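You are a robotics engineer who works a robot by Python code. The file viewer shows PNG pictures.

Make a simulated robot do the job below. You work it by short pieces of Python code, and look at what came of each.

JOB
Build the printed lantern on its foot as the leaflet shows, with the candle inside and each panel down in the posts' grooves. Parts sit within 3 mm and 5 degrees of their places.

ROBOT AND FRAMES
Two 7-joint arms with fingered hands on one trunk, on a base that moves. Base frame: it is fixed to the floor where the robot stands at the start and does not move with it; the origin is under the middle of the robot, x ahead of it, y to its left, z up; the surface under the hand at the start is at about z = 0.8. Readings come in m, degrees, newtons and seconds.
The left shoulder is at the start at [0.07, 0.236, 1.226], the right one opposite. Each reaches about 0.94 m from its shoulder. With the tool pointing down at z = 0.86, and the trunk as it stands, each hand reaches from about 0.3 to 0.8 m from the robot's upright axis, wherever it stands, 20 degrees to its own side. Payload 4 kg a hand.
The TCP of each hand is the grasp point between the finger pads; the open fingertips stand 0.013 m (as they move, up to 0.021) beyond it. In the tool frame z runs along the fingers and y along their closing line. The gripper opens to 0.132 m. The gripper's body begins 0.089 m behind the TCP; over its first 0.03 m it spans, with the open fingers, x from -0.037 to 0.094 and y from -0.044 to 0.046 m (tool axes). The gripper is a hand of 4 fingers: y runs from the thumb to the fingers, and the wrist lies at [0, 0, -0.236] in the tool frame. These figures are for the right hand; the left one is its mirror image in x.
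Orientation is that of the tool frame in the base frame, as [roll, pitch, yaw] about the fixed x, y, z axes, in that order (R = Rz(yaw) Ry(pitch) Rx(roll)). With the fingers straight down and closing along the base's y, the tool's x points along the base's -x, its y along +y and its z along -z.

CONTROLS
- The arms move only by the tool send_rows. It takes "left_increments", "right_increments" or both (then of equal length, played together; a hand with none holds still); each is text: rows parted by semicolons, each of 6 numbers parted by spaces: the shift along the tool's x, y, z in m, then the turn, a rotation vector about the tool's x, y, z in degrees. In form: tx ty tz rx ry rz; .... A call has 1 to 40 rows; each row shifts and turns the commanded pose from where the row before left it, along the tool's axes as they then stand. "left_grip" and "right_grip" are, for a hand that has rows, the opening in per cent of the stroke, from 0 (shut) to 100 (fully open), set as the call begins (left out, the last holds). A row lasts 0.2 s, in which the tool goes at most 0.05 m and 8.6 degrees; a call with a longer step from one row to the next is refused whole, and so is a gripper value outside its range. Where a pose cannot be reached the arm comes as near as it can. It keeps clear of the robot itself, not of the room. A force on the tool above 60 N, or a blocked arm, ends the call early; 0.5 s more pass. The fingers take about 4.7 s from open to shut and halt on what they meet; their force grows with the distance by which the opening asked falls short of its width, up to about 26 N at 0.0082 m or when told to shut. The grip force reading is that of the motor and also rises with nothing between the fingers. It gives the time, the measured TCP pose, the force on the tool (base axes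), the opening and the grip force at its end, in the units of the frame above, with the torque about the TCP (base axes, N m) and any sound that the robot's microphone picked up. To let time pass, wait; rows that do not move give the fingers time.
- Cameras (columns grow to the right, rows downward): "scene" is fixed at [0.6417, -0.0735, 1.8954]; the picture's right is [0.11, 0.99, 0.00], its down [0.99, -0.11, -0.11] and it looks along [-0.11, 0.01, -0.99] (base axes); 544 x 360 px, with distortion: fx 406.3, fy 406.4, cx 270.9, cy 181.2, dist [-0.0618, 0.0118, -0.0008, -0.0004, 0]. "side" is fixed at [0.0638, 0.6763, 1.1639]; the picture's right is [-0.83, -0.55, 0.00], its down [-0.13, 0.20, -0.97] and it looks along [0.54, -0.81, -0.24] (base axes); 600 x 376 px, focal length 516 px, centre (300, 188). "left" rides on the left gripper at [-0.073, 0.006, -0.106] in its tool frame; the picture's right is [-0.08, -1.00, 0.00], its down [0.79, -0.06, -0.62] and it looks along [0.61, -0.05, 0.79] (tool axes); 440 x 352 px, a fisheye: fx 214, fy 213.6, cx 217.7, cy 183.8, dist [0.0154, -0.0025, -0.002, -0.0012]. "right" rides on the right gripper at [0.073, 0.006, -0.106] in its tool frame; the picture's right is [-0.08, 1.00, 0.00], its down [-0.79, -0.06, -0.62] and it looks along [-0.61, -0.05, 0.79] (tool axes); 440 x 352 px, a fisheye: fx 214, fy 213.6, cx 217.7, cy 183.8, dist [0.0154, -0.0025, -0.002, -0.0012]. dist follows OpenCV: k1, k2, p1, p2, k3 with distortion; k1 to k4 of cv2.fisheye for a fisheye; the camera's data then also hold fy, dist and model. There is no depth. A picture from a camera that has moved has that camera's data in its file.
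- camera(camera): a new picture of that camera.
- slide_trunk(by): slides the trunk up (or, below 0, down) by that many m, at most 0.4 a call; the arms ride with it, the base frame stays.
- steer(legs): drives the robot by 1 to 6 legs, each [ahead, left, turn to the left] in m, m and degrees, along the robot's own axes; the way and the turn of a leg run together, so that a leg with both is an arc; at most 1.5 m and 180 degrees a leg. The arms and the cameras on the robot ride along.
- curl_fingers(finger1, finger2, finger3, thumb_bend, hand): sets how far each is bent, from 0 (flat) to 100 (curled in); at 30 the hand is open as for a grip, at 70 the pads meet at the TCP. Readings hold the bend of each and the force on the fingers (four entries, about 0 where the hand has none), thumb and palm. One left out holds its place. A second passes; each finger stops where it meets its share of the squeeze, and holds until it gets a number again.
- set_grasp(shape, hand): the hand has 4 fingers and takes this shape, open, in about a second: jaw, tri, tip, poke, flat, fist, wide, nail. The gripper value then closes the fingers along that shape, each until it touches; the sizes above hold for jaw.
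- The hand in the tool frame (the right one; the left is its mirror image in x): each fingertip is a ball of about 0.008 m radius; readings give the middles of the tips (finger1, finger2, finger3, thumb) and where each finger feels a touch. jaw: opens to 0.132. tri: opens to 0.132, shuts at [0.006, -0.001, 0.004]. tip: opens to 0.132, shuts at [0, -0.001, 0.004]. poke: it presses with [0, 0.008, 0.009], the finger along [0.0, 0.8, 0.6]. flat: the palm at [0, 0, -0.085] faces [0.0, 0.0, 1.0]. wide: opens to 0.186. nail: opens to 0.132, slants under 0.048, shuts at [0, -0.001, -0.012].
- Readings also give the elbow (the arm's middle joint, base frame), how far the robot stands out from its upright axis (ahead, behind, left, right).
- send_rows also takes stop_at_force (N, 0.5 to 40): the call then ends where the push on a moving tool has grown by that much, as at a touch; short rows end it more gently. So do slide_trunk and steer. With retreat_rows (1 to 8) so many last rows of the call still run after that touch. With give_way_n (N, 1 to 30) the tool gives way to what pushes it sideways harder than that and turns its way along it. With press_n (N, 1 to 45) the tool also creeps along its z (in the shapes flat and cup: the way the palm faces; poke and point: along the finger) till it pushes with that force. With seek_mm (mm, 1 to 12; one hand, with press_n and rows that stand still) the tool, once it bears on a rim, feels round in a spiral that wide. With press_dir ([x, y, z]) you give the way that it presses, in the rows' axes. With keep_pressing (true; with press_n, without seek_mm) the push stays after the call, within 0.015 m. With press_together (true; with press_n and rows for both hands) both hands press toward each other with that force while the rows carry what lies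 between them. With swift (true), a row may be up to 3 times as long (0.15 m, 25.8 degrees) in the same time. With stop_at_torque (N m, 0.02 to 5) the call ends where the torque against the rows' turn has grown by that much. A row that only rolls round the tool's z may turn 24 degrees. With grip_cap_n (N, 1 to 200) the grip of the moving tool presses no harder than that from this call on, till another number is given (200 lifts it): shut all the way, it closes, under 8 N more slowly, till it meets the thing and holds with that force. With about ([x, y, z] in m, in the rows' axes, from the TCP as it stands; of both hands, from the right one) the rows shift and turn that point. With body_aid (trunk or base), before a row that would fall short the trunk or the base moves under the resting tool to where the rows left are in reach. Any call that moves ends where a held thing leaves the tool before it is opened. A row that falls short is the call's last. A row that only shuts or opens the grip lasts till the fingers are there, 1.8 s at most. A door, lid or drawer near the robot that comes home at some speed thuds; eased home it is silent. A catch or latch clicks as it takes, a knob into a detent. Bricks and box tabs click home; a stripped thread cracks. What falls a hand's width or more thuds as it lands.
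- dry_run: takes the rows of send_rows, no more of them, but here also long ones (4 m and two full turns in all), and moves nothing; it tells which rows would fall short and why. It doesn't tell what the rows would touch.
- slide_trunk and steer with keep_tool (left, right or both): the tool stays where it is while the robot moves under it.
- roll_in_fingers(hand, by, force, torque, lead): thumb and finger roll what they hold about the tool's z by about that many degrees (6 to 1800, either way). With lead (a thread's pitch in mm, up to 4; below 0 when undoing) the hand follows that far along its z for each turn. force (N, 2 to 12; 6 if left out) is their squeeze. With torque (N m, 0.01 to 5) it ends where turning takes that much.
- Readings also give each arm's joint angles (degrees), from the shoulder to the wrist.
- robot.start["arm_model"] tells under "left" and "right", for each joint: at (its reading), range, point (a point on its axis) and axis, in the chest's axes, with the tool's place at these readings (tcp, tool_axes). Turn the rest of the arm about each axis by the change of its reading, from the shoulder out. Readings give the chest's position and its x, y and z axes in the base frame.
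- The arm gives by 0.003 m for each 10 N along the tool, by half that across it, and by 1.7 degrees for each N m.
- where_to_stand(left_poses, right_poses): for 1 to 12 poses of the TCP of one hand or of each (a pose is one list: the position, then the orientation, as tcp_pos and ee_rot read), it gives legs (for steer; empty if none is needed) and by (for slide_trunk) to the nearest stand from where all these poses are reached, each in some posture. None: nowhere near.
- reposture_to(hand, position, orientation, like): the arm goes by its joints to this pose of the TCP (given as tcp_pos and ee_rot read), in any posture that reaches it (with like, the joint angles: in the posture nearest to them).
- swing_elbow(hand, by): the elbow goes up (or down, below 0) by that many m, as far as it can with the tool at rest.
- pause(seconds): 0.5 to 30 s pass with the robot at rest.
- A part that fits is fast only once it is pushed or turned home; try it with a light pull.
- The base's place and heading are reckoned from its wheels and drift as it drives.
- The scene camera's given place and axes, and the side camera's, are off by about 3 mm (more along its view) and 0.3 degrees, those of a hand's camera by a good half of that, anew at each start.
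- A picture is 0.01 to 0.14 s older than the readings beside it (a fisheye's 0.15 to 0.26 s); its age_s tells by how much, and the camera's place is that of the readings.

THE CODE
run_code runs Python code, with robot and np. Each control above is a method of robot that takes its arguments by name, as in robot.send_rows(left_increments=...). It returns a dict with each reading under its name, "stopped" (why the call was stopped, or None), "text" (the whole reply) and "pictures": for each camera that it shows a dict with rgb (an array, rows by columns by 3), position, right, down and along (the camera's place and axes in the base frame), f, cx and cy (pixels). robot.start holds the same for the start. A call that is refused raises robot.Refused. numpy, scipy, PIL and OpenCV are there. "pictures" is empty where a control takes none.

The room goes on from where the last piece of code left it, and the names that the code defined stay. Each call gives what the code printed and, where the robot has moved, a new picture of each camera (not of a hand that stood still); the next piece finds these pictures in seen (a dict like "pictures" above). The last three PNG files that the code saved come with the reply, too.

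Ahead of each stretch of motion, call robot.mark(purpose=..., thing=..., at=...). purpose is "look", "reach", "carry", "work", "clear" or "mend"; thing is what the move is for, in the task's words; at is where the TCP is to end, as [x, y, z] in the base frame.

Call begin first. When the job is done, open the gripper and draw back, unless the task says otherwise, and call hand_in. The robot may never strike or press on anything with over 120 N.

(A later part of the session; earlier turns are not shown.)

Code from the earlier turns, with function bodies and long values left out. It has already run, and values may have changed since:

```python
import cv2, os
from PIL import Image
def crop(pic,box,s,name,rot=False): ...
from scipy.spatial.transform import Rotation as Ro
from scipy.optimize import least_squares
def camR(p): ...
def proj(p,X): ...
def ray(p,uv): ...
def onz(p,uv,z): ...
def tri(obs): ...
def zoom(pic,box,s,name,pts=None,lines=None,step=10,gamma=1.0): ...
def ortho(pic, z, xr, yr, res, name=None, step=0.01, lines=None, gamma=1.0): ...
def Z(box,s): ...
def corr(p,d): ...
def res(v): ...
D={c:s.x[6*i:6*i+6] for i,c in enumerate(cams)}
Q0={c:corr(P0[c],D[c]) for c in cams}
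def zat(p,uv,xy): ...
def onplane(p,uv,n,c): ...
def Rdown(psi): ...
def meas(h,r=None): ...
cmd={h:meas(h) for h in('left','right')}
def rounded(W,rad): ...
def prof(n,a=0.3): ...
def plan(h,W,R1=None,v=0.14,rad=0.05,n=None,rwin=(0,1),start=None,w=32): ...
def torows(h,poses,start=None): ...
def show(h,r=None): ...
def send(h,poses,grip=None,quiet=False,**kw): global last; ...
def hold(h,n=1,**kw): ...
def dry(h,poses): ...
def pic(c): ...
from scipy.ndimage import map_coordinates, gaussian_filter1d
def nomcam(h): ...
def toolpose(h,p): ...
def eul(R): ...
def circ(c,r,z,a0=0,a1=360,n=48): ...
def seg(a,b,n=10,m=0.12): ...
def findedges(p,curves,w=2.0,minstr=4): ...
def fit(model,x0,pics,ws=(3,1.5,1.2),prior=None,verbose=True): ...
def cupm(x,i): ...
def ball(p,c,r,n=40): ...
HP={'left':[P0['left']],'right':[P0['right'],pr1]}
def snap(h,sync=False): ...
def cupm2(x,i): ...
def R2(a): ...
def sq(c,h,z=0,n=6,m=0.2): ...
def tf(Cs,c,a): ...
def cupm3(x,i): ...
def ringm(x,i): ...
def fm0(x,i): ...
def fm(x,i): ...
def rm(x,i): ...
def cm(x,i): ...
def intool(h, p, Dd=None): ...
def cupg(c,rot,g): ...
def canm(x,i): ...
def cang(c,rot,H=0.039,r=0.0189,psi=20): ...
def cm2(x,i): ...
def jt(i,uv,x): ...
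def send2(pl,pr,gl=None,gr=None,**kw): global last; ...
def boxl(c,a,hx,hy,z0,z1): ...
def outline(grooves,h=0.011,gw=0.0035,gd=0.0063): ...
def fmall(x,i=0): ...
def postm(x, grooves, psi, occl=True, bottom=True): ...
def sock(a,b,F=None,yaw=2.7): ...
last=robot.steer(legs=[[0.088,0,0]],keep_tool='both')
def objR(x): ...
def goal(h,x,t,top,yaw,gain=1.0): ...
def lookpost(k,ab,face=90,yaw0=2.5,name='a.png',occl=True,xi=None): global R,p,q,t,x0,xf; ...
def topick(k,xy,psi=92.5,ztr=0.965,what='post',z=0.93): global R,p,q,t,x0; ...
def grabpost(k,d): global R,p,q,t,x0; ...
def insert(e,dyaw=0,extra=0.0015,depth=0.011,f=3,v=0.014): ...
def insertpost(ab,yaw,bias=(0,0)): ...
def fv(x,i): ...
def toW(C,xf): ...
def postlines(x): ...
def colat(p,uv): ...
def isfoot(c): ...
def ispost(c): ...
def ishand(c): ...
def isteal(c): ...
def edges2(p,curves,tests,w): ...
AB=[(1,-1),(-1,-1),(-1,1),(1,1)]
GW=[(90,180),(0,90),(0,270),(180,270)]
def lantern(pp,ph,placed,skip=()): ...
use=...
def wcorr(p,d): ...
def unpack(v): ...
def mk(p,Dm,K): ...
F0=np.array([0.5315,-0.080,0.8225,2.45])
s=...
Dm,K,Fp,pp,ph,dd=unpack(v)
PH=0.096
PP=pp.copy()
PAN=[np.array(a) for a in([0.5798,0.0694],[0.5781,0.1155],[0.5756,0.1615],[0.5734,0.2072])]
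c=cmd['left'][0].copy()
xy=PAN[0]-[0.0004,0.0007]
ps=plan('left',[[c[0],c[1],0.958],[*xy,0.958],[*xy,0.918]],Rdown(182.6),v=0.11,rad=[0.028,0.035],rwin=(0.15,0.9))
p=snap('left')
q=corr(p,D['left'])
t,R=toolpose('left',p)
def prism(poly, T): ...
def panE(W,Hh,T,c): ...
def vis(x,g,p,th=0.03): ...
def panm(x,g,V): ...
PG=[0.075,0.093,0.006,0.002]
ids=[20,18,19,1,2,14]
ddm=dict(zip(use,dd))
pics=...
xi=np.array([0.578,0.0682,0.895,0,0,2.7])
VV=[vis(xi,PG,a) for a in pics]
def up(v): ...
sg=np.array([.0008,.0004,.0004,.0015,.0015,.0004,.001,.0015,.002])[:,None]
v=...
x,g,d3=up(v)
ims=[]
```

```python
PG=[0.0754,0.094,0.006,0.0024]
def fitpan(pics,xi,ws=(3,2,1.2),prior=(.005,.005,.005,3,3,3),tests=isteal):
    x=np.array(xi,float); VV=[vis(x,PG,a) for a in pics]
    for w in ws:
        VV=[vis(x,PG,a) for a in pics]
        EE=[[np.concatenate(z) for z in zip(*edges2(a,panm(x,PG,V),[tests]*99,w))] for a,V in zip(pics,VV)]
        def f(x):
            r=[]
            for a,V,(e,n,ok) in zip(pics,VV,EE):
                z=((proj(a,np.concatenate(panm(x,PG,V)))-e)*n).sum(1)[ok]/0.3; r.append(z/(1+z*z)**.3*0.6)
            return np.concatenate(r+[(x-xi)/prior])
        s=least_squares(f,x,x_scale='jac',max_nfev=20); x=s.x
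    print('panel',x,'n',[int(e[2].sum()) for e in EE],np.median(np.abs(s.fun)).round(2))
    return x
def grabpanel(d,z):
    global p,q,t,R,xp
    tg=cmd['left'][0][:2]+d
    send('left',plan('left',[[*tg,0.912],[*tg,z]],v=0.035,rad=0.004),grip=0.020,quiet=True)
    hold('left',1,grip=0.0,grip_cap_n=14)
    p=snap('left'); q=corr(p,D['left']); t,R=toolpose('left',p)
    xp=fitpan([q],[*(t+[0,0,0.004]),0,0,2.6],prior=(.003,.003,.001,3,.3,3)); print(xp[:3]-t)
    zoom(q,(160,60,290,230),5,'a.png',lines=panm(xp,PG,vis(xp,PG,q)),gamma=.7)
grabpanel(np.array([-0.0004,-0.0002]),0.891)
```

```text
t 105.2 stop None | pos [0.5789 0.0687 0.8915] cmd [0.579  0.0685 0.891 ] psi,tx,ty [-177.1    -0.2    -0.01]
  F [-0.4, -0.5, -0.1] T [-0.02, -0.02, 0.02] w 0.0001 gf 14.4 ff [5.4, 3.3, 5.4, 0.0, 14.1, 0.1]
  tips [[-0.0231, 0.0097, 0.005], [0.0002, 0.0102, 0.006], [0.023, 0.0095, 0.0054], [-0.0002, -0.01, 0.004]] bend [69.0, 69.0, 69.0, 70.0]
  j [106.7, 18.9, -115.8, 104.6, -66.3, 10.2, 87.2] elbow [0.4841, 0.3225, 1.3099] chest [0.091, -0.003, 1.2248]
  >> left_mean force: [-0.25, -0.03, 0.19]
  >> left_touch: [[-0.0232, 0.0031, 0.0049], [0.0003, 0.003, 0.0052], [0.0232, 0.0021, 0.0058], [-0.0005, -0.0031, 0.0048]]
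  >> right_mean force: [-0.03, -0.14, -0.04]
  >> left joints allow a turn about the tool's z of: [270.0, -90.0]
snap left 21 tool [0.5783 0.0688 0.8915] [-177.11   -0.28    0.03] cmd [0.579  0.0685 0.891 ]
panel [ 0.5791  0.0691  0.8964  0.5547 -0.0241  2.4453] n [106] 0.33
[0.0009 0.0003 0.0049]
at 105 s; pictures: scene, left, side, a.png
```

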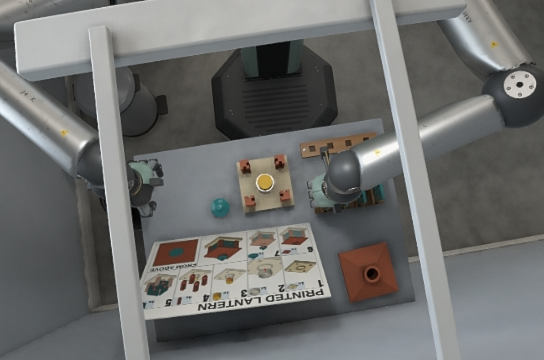

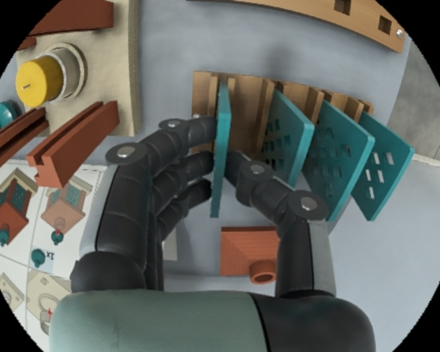

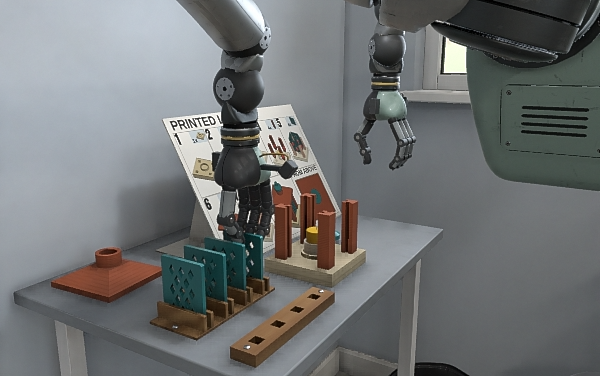

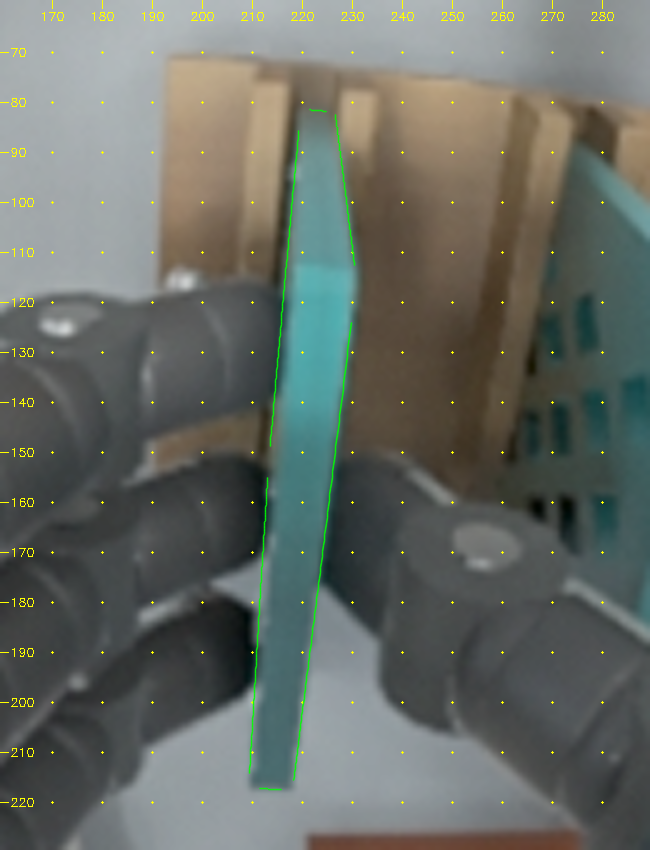

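```python
def slot(i,j,F):
    a=np.array(AB[i])*.044+PP[i][:2]; b=np.array(AB[j])*.044+PP[j][:2]
    m=R2(F[3])@np.r_[(a+b)/2,0]+F[:3]; d=a-b
    return m,F[3]+np.degrees(np.arctan2(d[1],d[0]))
def carrypanel(ij,psi,name,dxy=(0,0)):
    m,yaw=slot(*ij,Fp); c=cmd['left'][0].copy()
    rel=R2(psi-182.6)@(xp[:3]-t); s=m[:2]-rel[:2]+dxy
    zh=0.919+0.094+0.010-rel[2]
    robot.mark(purpose='carry',thing=name,at=[*s,0.912])
    ps=[(c+[0,0,z],cmd['left'][1]) for z in(0.002,0.008)]
    ps+=plan('left',[[c[0],c[1],1.038],[*s,1.038],[*s,zh]],Rdown(psi),v=0.11,rad=[0.045,0.016],start=ps[-1],rwin=(0.25,0.97),w=36)
    tx=robot.dry_run(left_increments=torows('left',ps))['text'].split('\n')[0]; print(len(ps),tx)
    if 'short' not in tx: send('left',ps+[ps[-1]])
rel0=xp[:3]-t
carrypanel((0,1),182.2,'first panel')
p=snap('left'); q=corr(p,D['left']); t,R=toolpose('left',p)
xp=fitpan([q],[*(t+rel0),0.5,0,2.0],prior=(.003,.003,.001,3,.5,3),ws=(4,3,2,1.2)); print(xp[:3]-t)
Cs,T=lantern(PP,PH,(0,1,2,3))
zoom(q,(170,20,340,230),5,'a.png',lines=panm(xp,PG,vis(xp,PG,q))+tf(Cs,Fp[:3],Fp[3]),gamma=.7)
zoom(q,(195,45,255,130),11,'b.png',gamma=.7)
pS=corr(pic('side'),D['side']); zoom(pS,(280,125,375,225),9,'c.png',gamma=.7);
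```

```text
18 every row is in reach
t 109.2 stop None | pos [ 0.5331 -0.1218  1.0194] cmd [ 0.5324 -0.1224  1.0181] psi,tx,ty [-177.4   -0.     0.1]
  F [-0.7, 0.1, -1.2] T [-0.03, -0.03, 0.03] w 0.0001 gf 14.0 ff [5.4, 3.0, 5.4, 0.0, 13.8, 0.1]
  tips [[-0.0231, 0.0097, 0.005], [0.0002, 0.0102, 0.006], [0.0229, 0.0091, 0.0051], [-0.0002, -0.01, 0.004]] bend [70.0, 69.0, 70.0, 70.0]
  j [121.6, -7.9, -107.0, 90.1, -68.0, 31.1, 101.9] elbow [0.4512, 0.1542, 1.3991] chest [0.0911, -0.0039, 1.2248]
  >> left_touch: [[-0.0233, 0.0031, 0.0046], [-0.0004, 0.0021, 0.0049], [0.0226, 0.003, 0.0048], [-0.0004, -0.003, 0.0036]]
  >> left joints allow a turn about the tool's z of: [140.0, -70.0]
snap left 22 tool [ 0.5336 -0.122   1.019 ] [-177.65   -0.11    0.09] cmd [ 0.5324 -0.1224  1.0181]
panel [ 0.5347 -0.1216  1.0232  1.3453 -0.1215  2.3622] n [112] 0.39
[0.001  0.0004 0.0042]
at 109 s; pictures: scene, left, side, a.png, b.png, c.png
```

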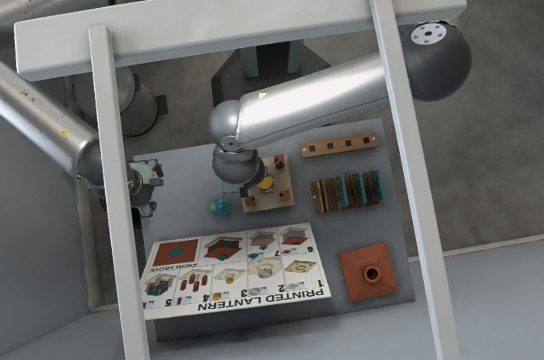

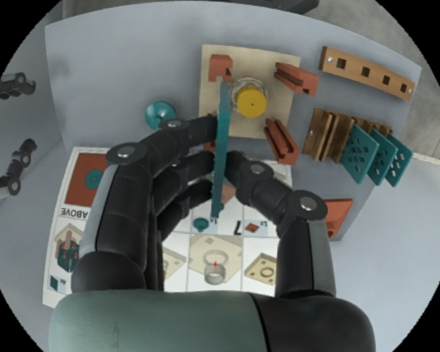

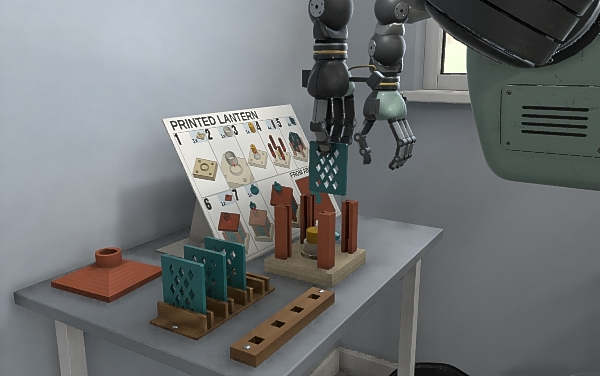

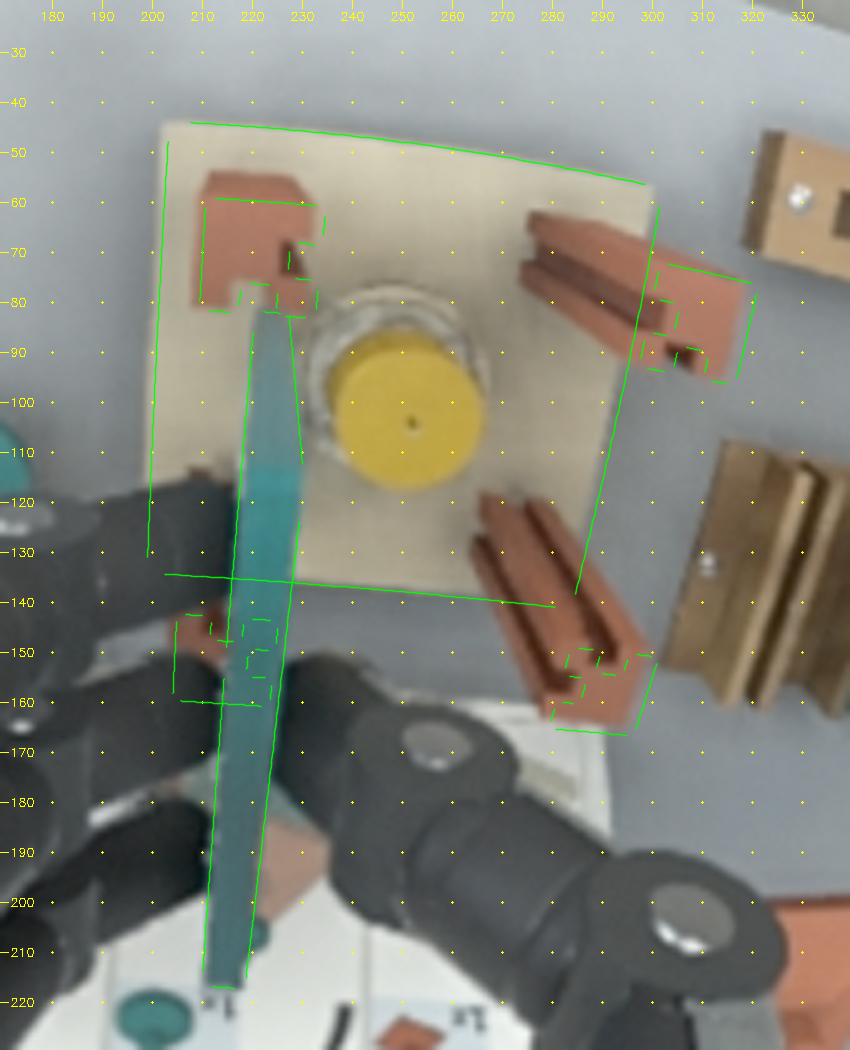

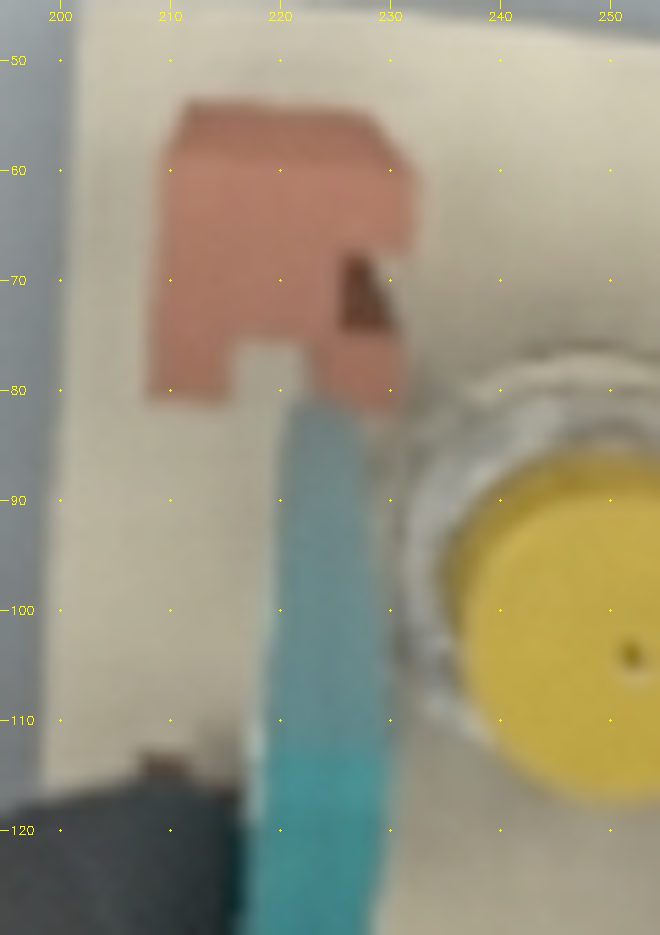

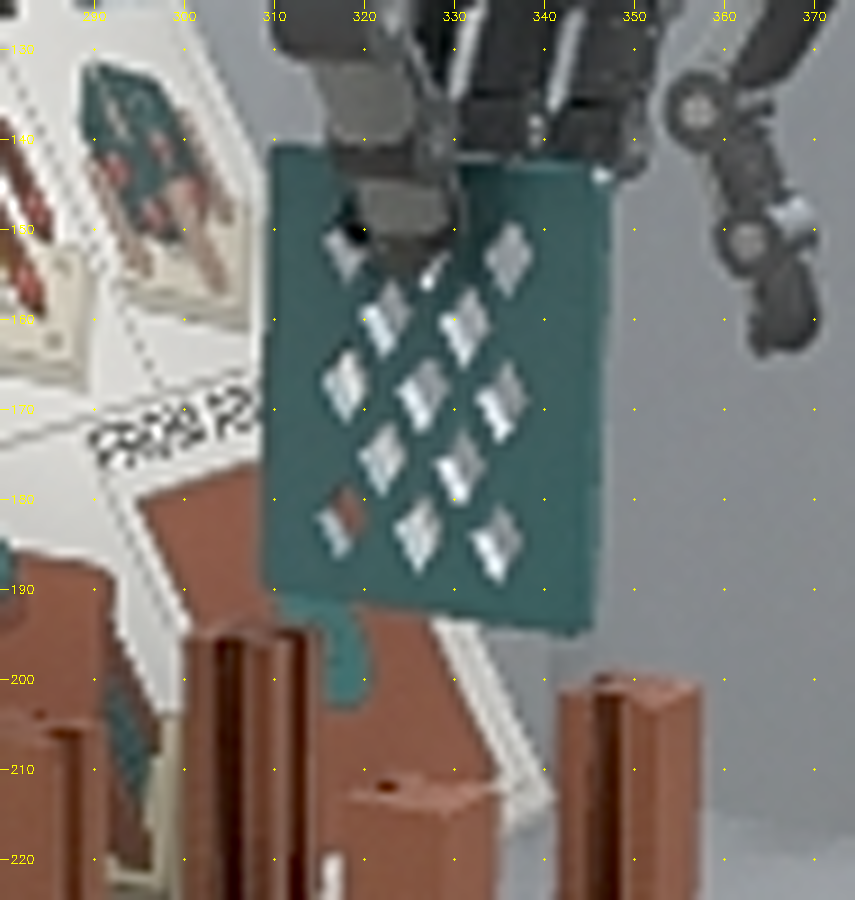

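```python
def fitlan(q,xi,ws=(3,2,1.2),sp=(.0003,.0003,.7),update=False,ph=None):
    global PP
    v=np.r_[xi,PP.ravel()]; P0_=PP.copy(); sp=np.array(sp)
    for w in ws:
        Cs,T=lantern(v[4:].reshape(4,3),PH,(0,1,2,3))
        e,n,ok=[np.concatenate(z) for z in zip(*edges2(q,tf(Cs,v[:3],v[3]),T,w))]
        def f(v):
            pp=v[4:].reshape(4,3); C=tf([np.concatenate(lantern(pp,PH,(0,1,2,3))[0])],v[:3],v[3])[0]
            z=((proj(q,C)-e)*n).sum(1)[ok]/0.3
            return np.r_[z/(1+z*z)**.3*0.6,((pp-P0_)/sp).ravel(),(v[:4]-Fp)/[.002,.002,.0015,.15]]
        s=least_squares(f,v,x_scale='jac',max_nfev=10); v=s.x
    print('lantern',v[:4],'n',ok.sum(),np.median(np.abs(s.fun)).round(2),'pp',v[4:].reshape(4,3).round(4).tolist())
    if update: PP=v[4:].reshape(4,3)
    return v[:4]
def regto(q,xl,F):
    # move the camera so that the lantern seen at xl lies at F
    o=dict(q); M=R2(F[3]-xl[3]); o['position']=M@(q['position']-xl[:3])+F[:3]; o['right'],o['down'],o['along']=camR(q)@M.T; return o
xl=fitlan(q,Fp,sp=np.array([[.0003,.0003,.7],[.0002,.0002,.7],[.0002,.0002,.7],[.0005,.0005,1.5]]),update=True)
# register the side camera on the posts
def sidem(d,i=0):
    Cs=[]; h=.011
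    for j,(a,b) in enumerate(AB):
        o=[seg([h,h,0.005],[h,h,0.09],14),seg([-h,-h,0.005],[-h,-h,0.09],14),seg([h,h,PH],[h,-h,PH],4,.25),seg([h,-h,PH],[-h,-h,PH],5,.25)]
        if j==0: o=o[:1]
        Cs+=tf(o,[a*.044+PP[j][0],b*.044+PP[j][1],0],PP[j][2])
    Cs+=[seg([-.068,.068,0],[-.068,-.068,0],14),seg([-.068,.068,0],[.068,.068,0],14)]
    return tf(Cs,Fp[:3]+d,Fp[3])
ds=fit(sidem,[0,0,0],[pS],ws=(1.5,1),prior=[.001]*3)
def side(): return wcorr(corr(pic('side'),D['side']),np.r_[-ds,0,0,0])
pS=side(); qr=regto(q,xl,Fp); tr=R2(Fp[3]-xl[3])@(t-xl[:3])+Fp[:3]
xa=fitpan([qr],[*(tr+rel0),1.3,0,2.4],prior=(.003,.003,.001,3,.5,3))
xb=fitpan([qr,pS],[*(tr+rel0),1.3,0,2.4],prior=(.003,.003,.001,3,.5,3),ws=(2,1.2))
m,yaw=slot(0,1,Fp); print(m,yaw)
for x in(xa,xb): print('bottom-slot',x[:3]+objR(x).apply([0,0,-0.094])-m-[0,0,PH])
a=zoom(qr,(195,45,255,225),5,None,lines=panm(xb,PG,vis(xb,PG,qr))+tf(lantern(PP,PH,(0,1,2,3))[0],Fp[:3],Fp[3]),gamma=.7)
b=zoom(pS,(260,130,375,280),6,None,lines=panm(xb,PG,vis(xb,PG,pS))+sidem(np.zeros(3)),gamma=.7)
Image.fromarray(np.hstack([a,b])).save('a.png')
```

```text
lantern [ 0.5316 -0.0801  0.8206  2.5263] n 213 0.2 pp [[-0.0003, -0.0003, -0.0684], [-0.0004, 0.0006, 0.2862], [0.0004, 0.0001, -0.0441], [-0.0006, 0.0, -0.6613]]
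fit [ 0.0002 -0.0007 -0.0008] n 147 med 0.181
panel [ 0.5346 -0.1198  1.0256  1.3545 -0.1138  2.3864] n [112] 0.39
panel [ 0.5345 -0.1197  1.0239  1.26    0.1926  2.429 ] n [102, 128] 0.38
[ 0.5332 -0.1221  0.8229] 1.9233197787949432
bottom-slot [0.0016 0.0045 0.0127]
bottom-slot [0.001  0.0045 0.011 ]
at 109 s; pictures: a.png
```

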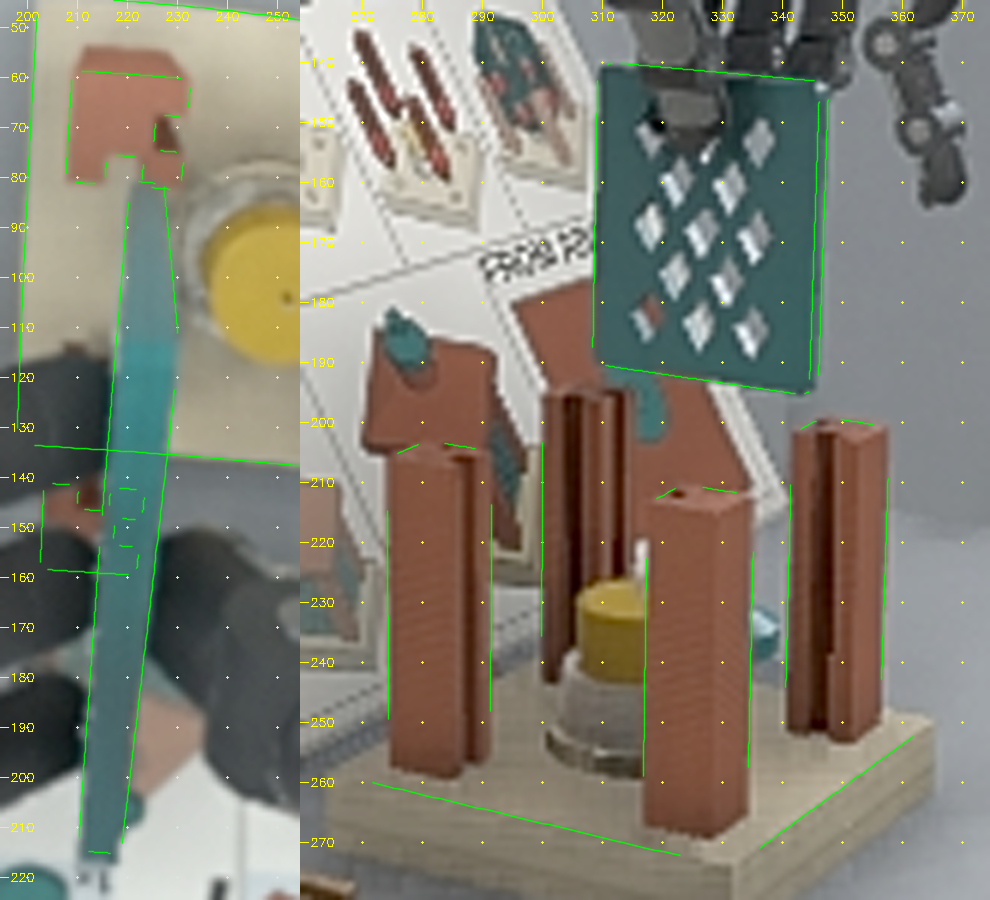

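```python
def alignpanel(ij,x,gap,yawadd=0):
    m,yaw=slot(*ij,Fp)
    g1,R1=goal('left',x,tr,m+[0,0,PH+0.094+gap],yaw+yawadd); print('step',g1-cmd['left'][0],eul(R1)); return g1,R1
def lookpanel(ij,xi=None,useside=True,box=(195,45,255,130)):
    global p,q,t,R,xl,qr,tr,xa,xb,pS
    m,yaw=slot(*ij,Fp)
    if xi is None: xi=np.r_[xa[:3]-tr,0,0,yaw]
    p=snap('left'); q=corr(p,D['left']); t,R=toolpose('left',p)
    xl=fitlan(q,Fp); qr=regto(q,xl,Fp); tr=R2(Fp[3]-xl[3])@(t-xl[:3])+Fp[:3]
    xi=np.r_[tr+xi[:3],xi[3:]]; pr=(.003,.003,.001,3,.5,3) if abs(yaw)<45 else (.003,.003,.001,.5,3,3)
    xa=fitpan([qr],xi,prior=pr,ws=(4,3,2,1.2)); pS=side()
    xb=fitpan([qr,pS],xa,prior=pr,ws=(2,1.2)) if useside else xa
    for x in(xa,xb):
        b=x[:3]+objR(x).apply([0,0,-0.094])-m-[0,0,PH]
        print('bottom-slot',b,'along/across',(R2(-yaw)@b)[:2],'top',(R2(-yaw)@(x[:3]-m)),'dyaw',round(x[5]-yaw,2))
    L=panm(xb,PG,vis(xb,PG,qr))+tf(lantern(PP,PH,(0,1,2,3))[0],Fp[:3],Fp[3])
    a=zoom(qr,(195,45,255,225),5,None,lines=L,gamma=.7); c=zoom(qr,(198,40,248,130),10,None,gamma=.7)
    b=zoom(pS,(265,130,365,280),6,None,lines=panm(xb,PG,vis(xb,PG,pS)),gamma=.7)
    Image.fromarray(np.hstack([a,c,b])).save('a.png')
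x=xb.copy(); x[3]=1.3; x[4]=0.05
g1,R1=alignpanel((0,1),x,0.003)
ps=plan('left',[g1+[0,0,0.003],g1],R1,n=5,v=0.02,rad=0.003,rwin=(0,0.7))
send('left',ps)
lookpanel((0,1))
```

```text
step [-0.0013 -0.0025 -0.008 ] [-178.3052   -1.3004   -0.0385]
t 110.4 stop None | pos [ 0.5319 -0.1246  1.0108] cmd [ 0.5311 -0.1249  1.0101] psi,tx,ty [-178.     -1.41    0.15]
  F [0.7, -0.2, -0.7] T [0.03, -0.01, 0.01] w 0.0001 gf 14.2 ff [5.5, 2.9, 5.5, 0.0, 13.8, 0.1]
  tips [[-0.0227, 0.0077, 0.0042], [0.0002, 0.0102, 0.006], [0.0229, 0.0091, 0.0051], [-0.0002, -0.01, 0.004]] bend [70.0, 69.0, 70.0, 70.0]
  j [120.3, -7.1, -106.8, 91.3, -66.7, 29.1, 102.4] elbow [0.4561, 0.1622, 1.3917] chest [0.091, -0.004, 1.2247]
  >> left_touch: [[-0.0231, 0.0025, 0.0051], [0.0006, 0.0023, 0.0042], [0.0228, 0.0032, 0.0048], [-0.0002, -0.0032, 0.0042]]
  >> left joints allow a turn about the tool's z of: [150.0, -70.0]
snap left 23 tool [ 0.5313 -0.1234  1.0097] [-178.11   -1.42    0.11] cmd [ 0.5311 -0.1249  1.0101]
lantern [ 0.5311 -0.0782  0.8221  2.556 ] n 162 0.21 pp [[-0.0002, -0.0003, -0.0471], [-0.0003, 0.0007, 0.3188], [0.0005, 0.0002, 0.0656], [-0.0007, -0.0001, -0.5821]]
panel [ 0.5333 -0.1231  1.0146  0.0936 -0.1106  1.7569] n [111] 0.36
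panel [ 0.5336 -0.1231  1.0148  0.0705  0.5211  1.7943] n [110, 140] 0.37
bottom-slot [ 0.0002 -0.0008  0.0018] along/across [ 0.0002 -0.0008] top [ 0.     -0.001   0.1918] dyaw -0.17
bottom-slot [-0.0005 -0.0008  0.0019] along/across [-0.0005 -0.0008] top [ 0.0003 -0.001   0.1919] dyaw -0.13
at 110 s; pictures: scene, left, side, a.png
```

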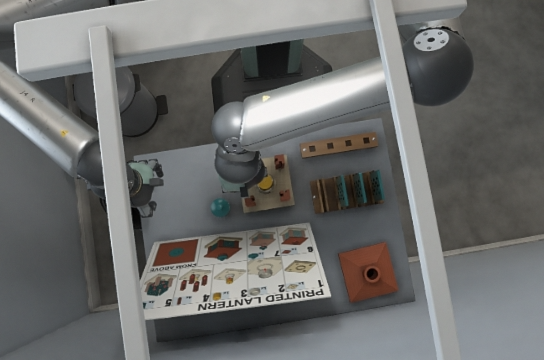

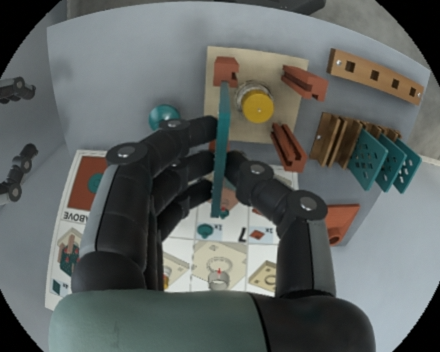

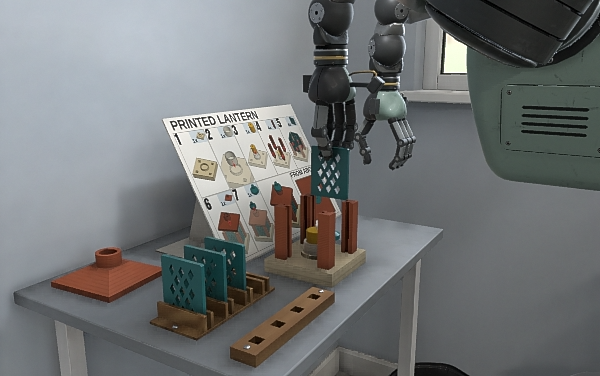

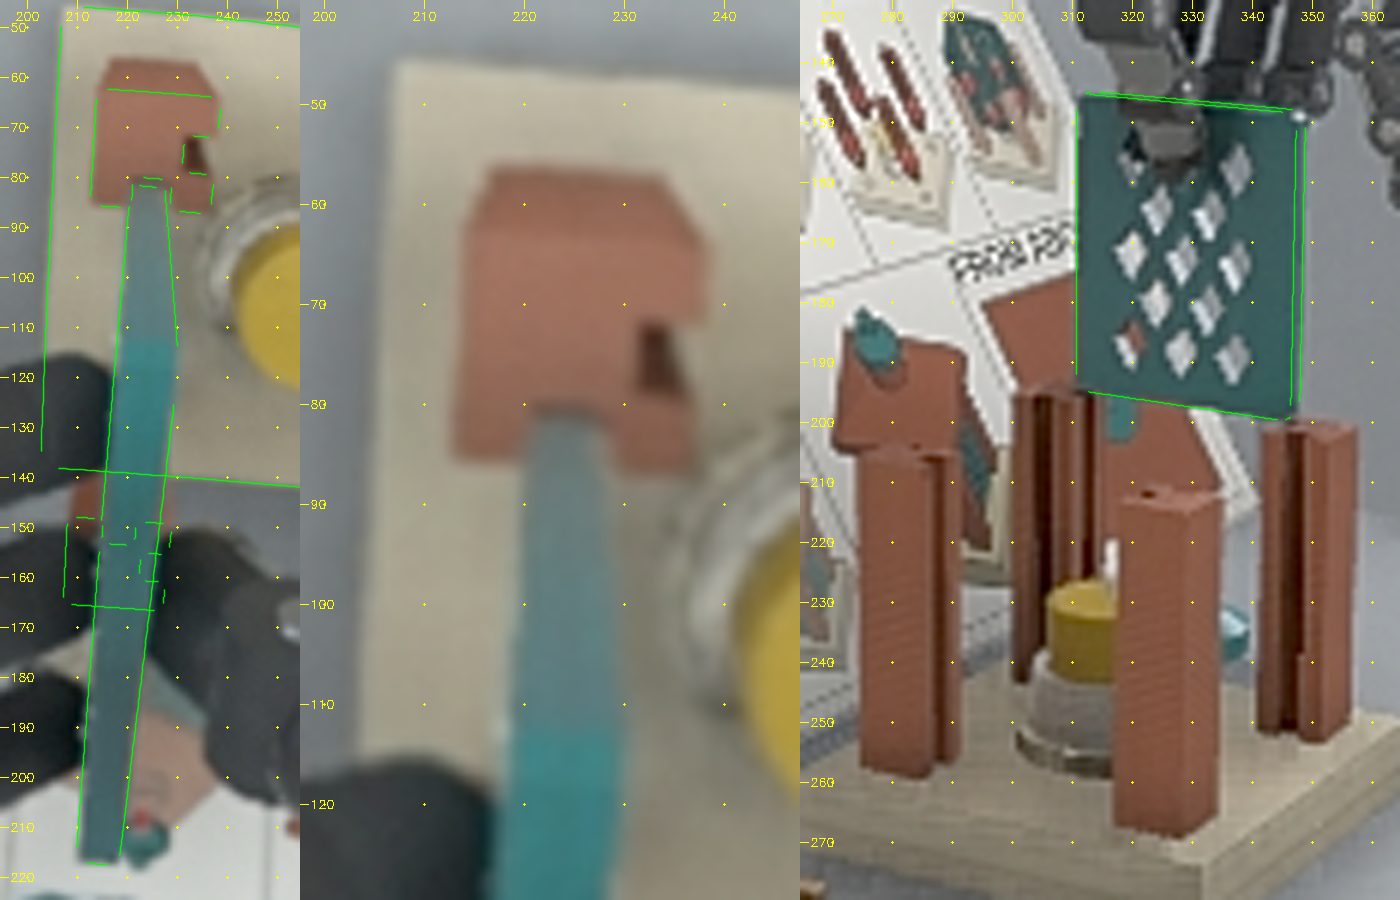

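```python
def slidepanel(d,gap,dyaw=0,f=3):
    c=cmd['left'][0]+[d[0],d[1],0]; R1=Ro.from_euler('z',dyaw,degrees=True)*cmd['left'][1]
    tot=gap+PH+0.002
    zs=[0.0003,0.0015,0.0035,0.006,0.0095]; zs+=list(np.linspace(0.0095,tot-0.007,18)[1:])+[tot-0.004,tot-0.002,tot]
    send('left',[(c-[0,0,z],R1) for z in zs],stop_at_force=f)
robot.mark(purpose='carry',thing='first panel',at=[0.5311,-0.1243,0.912])
slidepanel((0.0001,0.0006),0.0019,0.1)
lookpanel((0,1),useside=False)
pR=snap('right'); zoom(pR,(175,205,290,305),7,'b.png');
```

```text
t 116.3 stop stopped in row 25 (left hand): the force on the tool changed by as much as was asked; the commanded pose now lies on the row's line, as far along as the tool got | pos [ 0.5315 -0.1269  0.912 ] cmd [ 0.5315 -0.1269  0.912 ] psi,tx,ty [-178.     -1.41    0.15]
  F [0.2, 0.0, -0.1] T [0.02, -0.01, 0.0] w 0.0019 gf 13.8 ff [6.0, 2.6, 5.9, 0.0, 14.7, 0.1]
  tips [[-0.0227, 0.0077, 0.0042], [-0.0001, 0.0077, 0.0047], [0.0236, 0.0077, 0.0057], [0.0002, -0.011, 0.0039]] bend [70.0, 70.0, 70.0, 70.0]
  j [110.4, -9.6, -113.4, 90.8, -61.3, 19.3, 103.4] elbow [0.4761, 0.1504, 1.3331] chest [0.0922, -0.0038, 1.2281]
  >> left_touch: [[-0.0234, 0.0018, 0.0048], [0.0001, 0.0022, 0.0046], [0.0231, 0.0022, 0.0041], [-0.0003, -0.005, 0.0034]]
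  >> left joints allow a turn about the tool's z of: [130.0, -70.0]
  >> stopped in row 25 (left hand): the force on the tool changed by as much as was asked; the commanded pose now lies on the row's line, as far along as the tool got
snap left 24 tool [ 0.5327 -0.125   0.9117] [-178.08   -1.39    0.04] cmd [ 0.5315 -0.1269  0.912 ]
lantern [ 0.5317 -0.0797  0.8231  2.5559] n 216 0.19 pp [[-0.0002, -0.0004, -0.0161], [-0.0004, 0.0005, 0.3973], [0.0005, 0.0001, 0.1259], [-0.0007, -0.0001, -0.613]]
panel [ 0.5345 -0.1221  0.9159  0.3291 -0.0507  1.6312] n [73] 0.33
bottom-slot [ 0.0014  0.0006 -0.097 ] along/across [0.0014 0.0006] top [0.0013 0.     0.093 ] dyaw -0.29
bottom-slot [ 0.0014  0.0006 -0.097 ] along/across [0.0014 0.0006] top [0.0013 0.     0.093 ] dyaw -0.29
snap right 18 tool [ 0.5292 -0.347   0.9598] [89.98  0.25  0.23] cmd [ 0.53  -0.345  0.96 ]
at 116 s; pictures: scene, left, side, a.png, b.png
```

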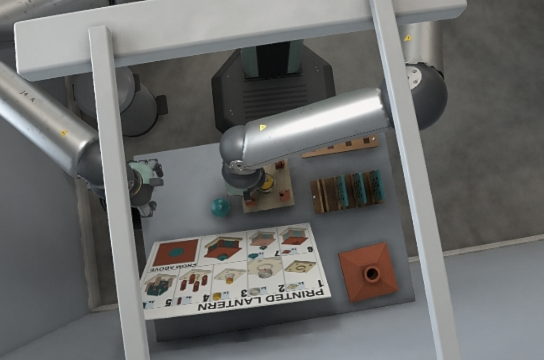

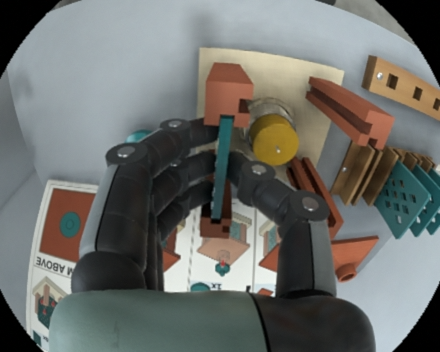

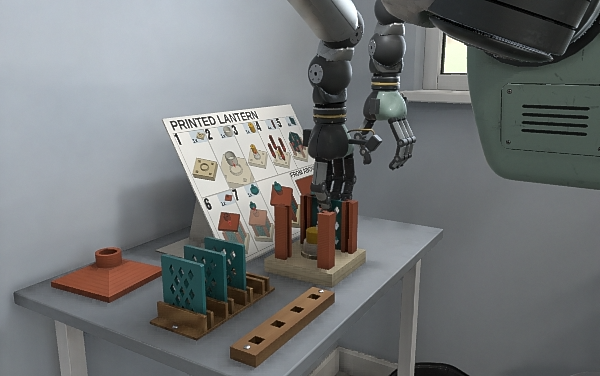

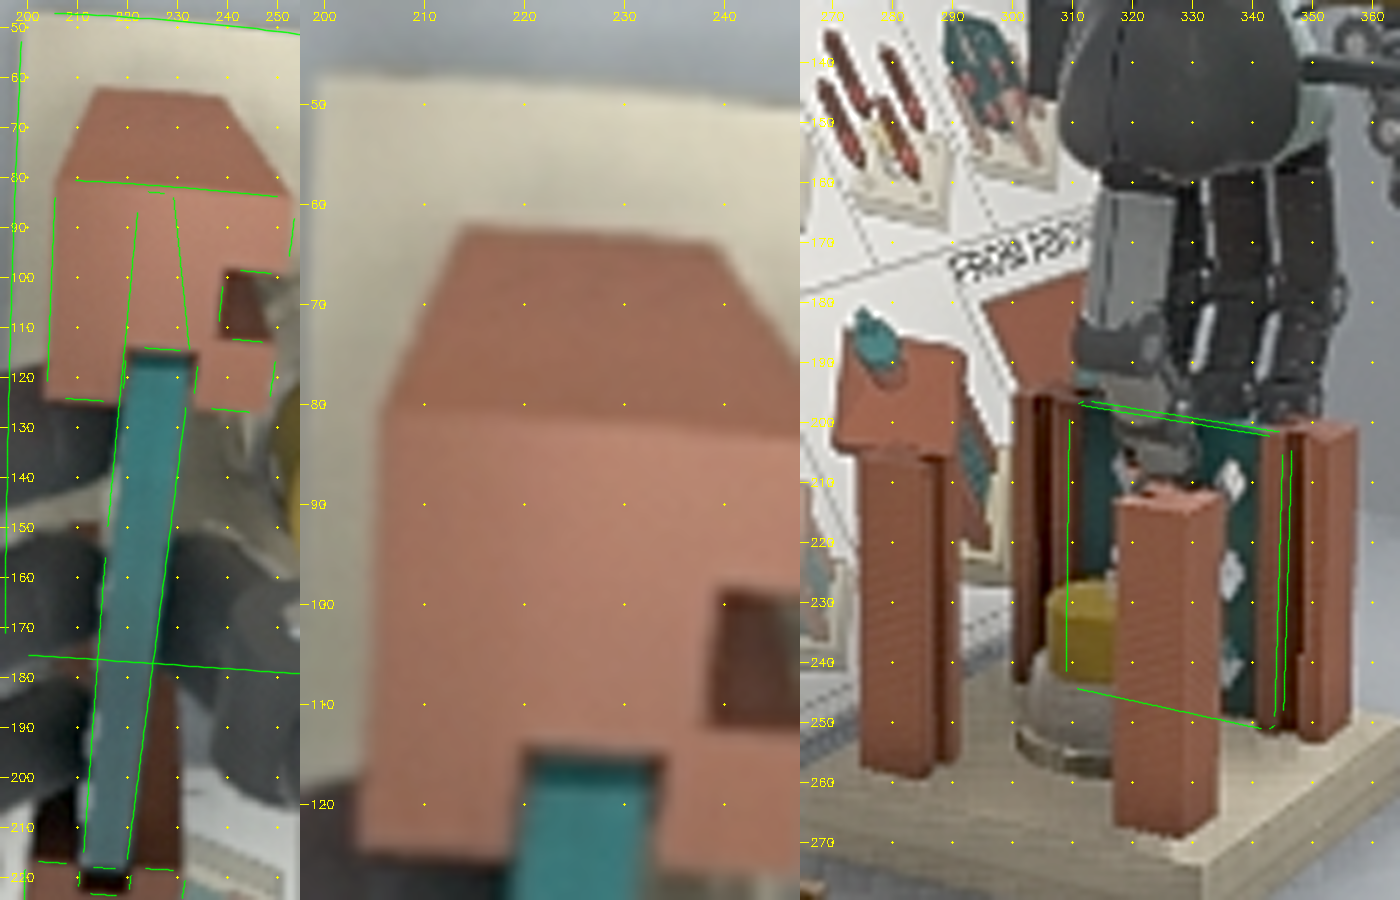

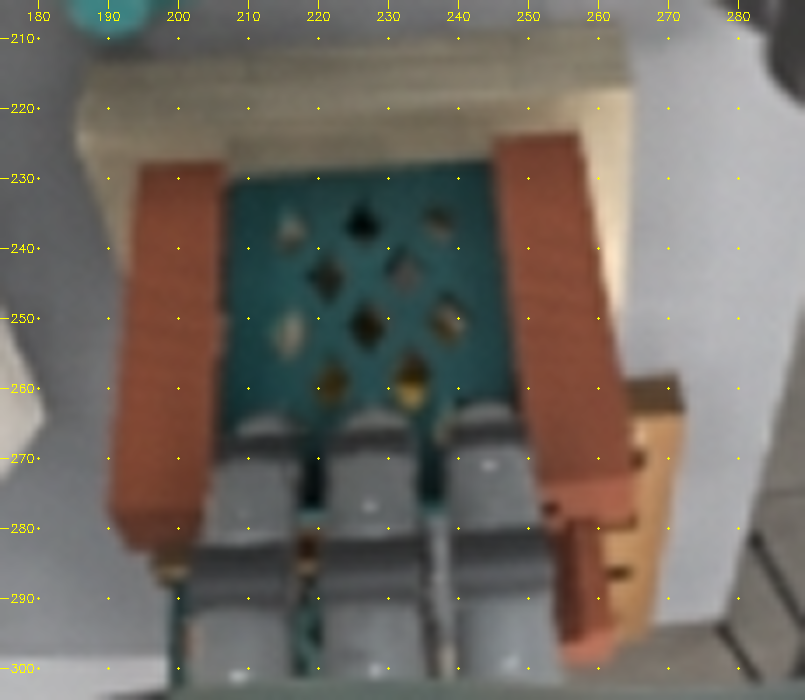

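```python
def topanel(k,name):
    global p,q,t,R,xp
    c=cmd['left'][0].copy(); xy=PAN[k]-[0.0004,0.0007]
    robot.mark(purpose='clear',thing='panel',at=[c[0],c[1],0.95])
    hold('left',1,grip=0.022,quiet=True)
    robot.mark(purpose='reach',thing=name,at=[*xy,0.891])
    ps=[(c+[0,0,z],cmd['left'][1]) for z in(0.003,0.010)]
    ps+=plan('left',[[c[0],c[1],0.962],[*xy,0.962],[*xy,0.917]],Rdown(182.4),v=0.13,rad=[0.03,0.035],rwin=(0.08,0.95),start=ps[-1],w=37)
    send('left',ps+[ps[-1]])
    p=snap('left'); q=corr(p,D['left']); t,R=toolpose('left',p)
    xp=fitpan([q],[*(PAN[k]-[0.0005,0]),0.896,0,0,2.6],prior=(.003,.003,.001,3,.3,3),ws=(5,3,2,1.2)); print(xp[:3]-t)
    zoom(q,(120,20,310,225),4,'a.png',lines=panm(xp,PG,vis(xp,PG,q)),gamma=.7)
topanel(1,'second panel')
```

```text
t 121.0 stop None | pos [0.5759 0.1188 0.9157] cmd [0.5777 0.1148 0.917 ] psi,tx,ty [-177.6     0.01   -0.2 ]
  F [-0.6, 0.5, -0.3] T [-0.02, -0.02, -0.01] w 0.0223 gf 0.0 ff [0.0, 0.0, 0.1, 0.0, 0.1, 0.0]
  tips [[-0.0228, 0.0188, 0.0053], [-0.0002, 0.0179, 0.0045], [0.0225, 0.0184, 0.0049], [0.0004, -0.0208, 0.0038]] bend [63.0, 64.0, 63.0, 63.0]
  j [115.0, 24.4, -122.7, 110.4, -61.9, 13.7, 85.2] elbow [0.4587, 0.3563, 1.3505] chest [0.0912, -0.0017, 1.2283]
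  >> left joints allow a turn about the tool's z of: [260.0, -90.0]
snap left 25 tool [0.5757 0.1188 0.9155] [-177.74   -0.02   -0.02] cmd [0.5777 0.1148 0.917 ]
panel [ 0.5766  0.116   0.8954 -0.1676  0.0098  2.3213] n [115] 0.33
[ 0.0009 -0.0029 -0.0201]
at 121 s; pictures: scene, left, side, a.png
```

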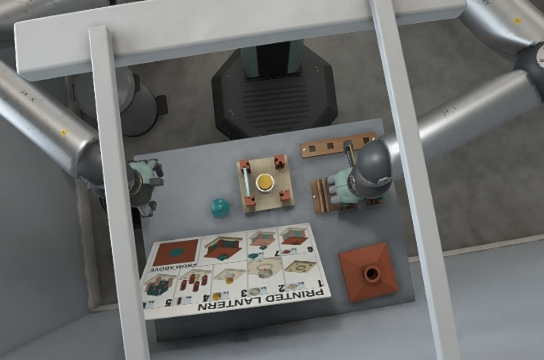

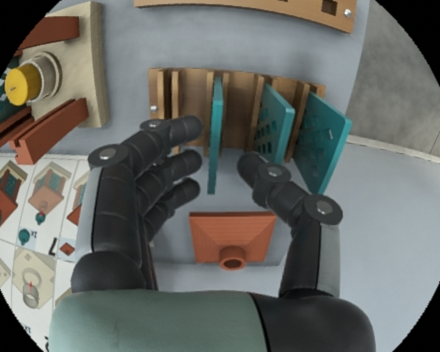

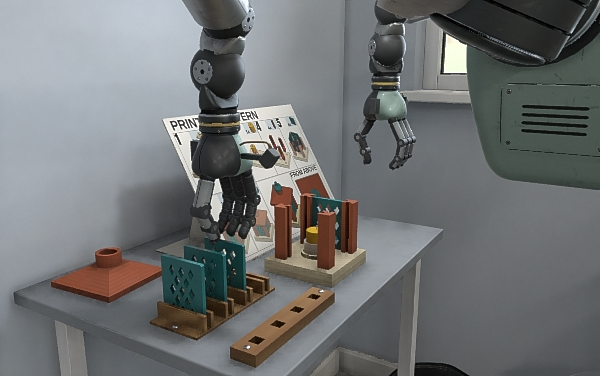

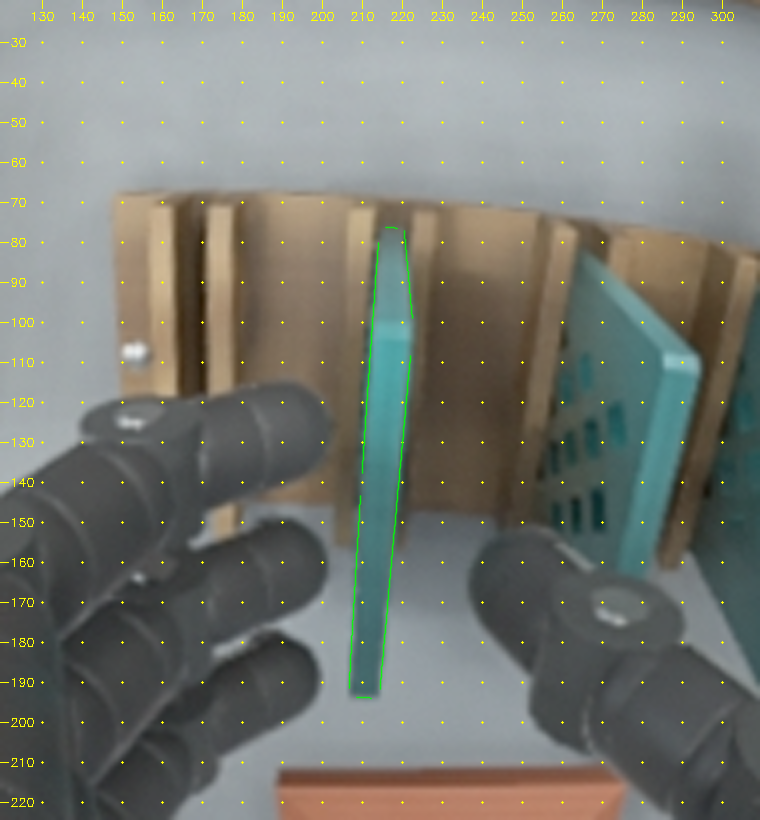

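```python
grabpanel(np.array([0.0,-0.0027]),0.8922)
def resync(n=1):
    # shift my record of the commanded place toward the measured one (moves nothing)
    a=(t+meas('left')[0])/2; print('resync',a-cmd['left'][0]); cmd['left']=(a,cmd['left'][1])
ff=last['left_finger forces']
if min(ff[0],ff[2],ff[4])>2:
    resync(); rel0=xp[:3]-t
    carrypanel((3,2),182.4,'second panel',dxy=(0,-0.0008))
    lookpanel((3,2),xi=[*rel0,1.2,0,2.4]); os.rename('a.png','b.png')
```

```text
t 124.0 stop None | pos [0.5761 0.1156 0.8922] cmd [0.5777 0.1121 0.8922] psi,tx,ty [-177.6    -0.09   -0.2 ]
  F [0.2, -0.6, -0.3] T [0.01, 0.02, 0.02] w 0.0009 gf 14.0 ff [5.4, 3.7, 5.4, 0.0, 14.0, 0.0]
  tips [[-0.0226, 0.0086, 0.0048], [0.0004, 0.0092, 0.0042], [0.0222, 0.0073, 0.0055], [0.0003, -0.0097, 0.0041]] bend [70.0, 70.0, 70.0, 70.0]
  j [112.7, 23.2, -124.4, 109.4, -59.7, 11.5, 85.4] elbow [0.4664, 0.3461, 1.3394] chest [0.0916, -0.0014, 1.2271]
  >> left_mean force: [0.02, 0.17, 0.38]
  >> left_touch: [[-0.0235, 0.0032, 0.0046], [-0.0002, 0.0027, 0.005], [0.0231, 0.0021, 0.0063], [-0.0004, -0.0033, 0.0036]]
  >> right_mean force: [-0.14, -0.09, 0.04]
  >> left joints allow a turn about the tool's z of: [260.0, -90.0]
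snap left 26 tool [0.5767 0.1152 0.892 ] [-177.71   -0.05   -0.13] cmd [0.5777 0.1121 0.8922]
panel [ 0.5775  0.1161  0.8967  0.2205 -0.0478  2.412 ] n [96] 0.3
[0.0009 0.0009 0.0048]
resync [-0.0013  0.0033 -0.0001]
16 every row is in reach
t 127.6 stop None | pos [ 0.5294 -0.0379  1.0182] cmd [ 0.5286 -0.0359  1.0182] psi,tx,ty [-177.6     0.01   -0.2 ]
  F [0.0, 0.0, -1.1] T [0.01, -0.01, -0.01] w 0.0008 gf 14.4 ff [5.6, 3.7, 5.3, 0.0, 14.8, 0.1]
  tips [[-0.0226, 0.0086, 0.0048], [0.0003, 0.0079, 0.0055], [0.0229, 0.0083, 0.0047], [0.0003, -0.0097, 0.0041]] bend [70.0, 70.0, 70.0, 70.0]
  j [122.7, 5.5, -108.3, 105.1, -66.9, 27.3, 102.4] elbow [0.4581, 0.236, 1.4087] chest [0.091, -0.0028, 1.2283]
  >> left_touch: [[-0.0227, 0.002, 0.0037], [0.0001, 0.0025, 0.0043], [0.0225, 0.0033, 0.0049], [0.0, -0.0036, 0.0037]]
  >> left joints allow a turn about the tool's z of: [290.0, -70.0]
snap left 27 tool [ 0.5291 -0.0375  1.0188] [-177.65    0.04   -0.12] cmd [ 0.5286 -0.0359  1.0182]
lantern [ 0.5308 -0.08    0.8226  2.5954] n 156 0.2 pp [[-0.0003, -0.0003, -0.1274], [-0.0005, 0.0006, 0.2873], [0.0004, 0.0001, 0.2102], [-0.0006, 0.0001, -0.6952]]
panel [ 0.5313 -0.0351  1.0232  1.8101 -0.0083  1.9839] n [107] 0.44
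panel [ 0.5309 -0.0351  1.0226  1.6898  0.2832  2.093 ] n [102, 114] 0.37
bottom-slot [0.0018 0.0021 0.0104] along/across [0.0018 0.002 ] top [ 0.0017 -0.001   0.2004] dyaw -0.49
bottom-slot [0.0009 0.0019 0.0098] along/across [0.001  0.0019] top [ 0.0013 -0.0009  0.1997] dyaw -0.38
at 128 s; pictures: scene, left, side, b.png
```

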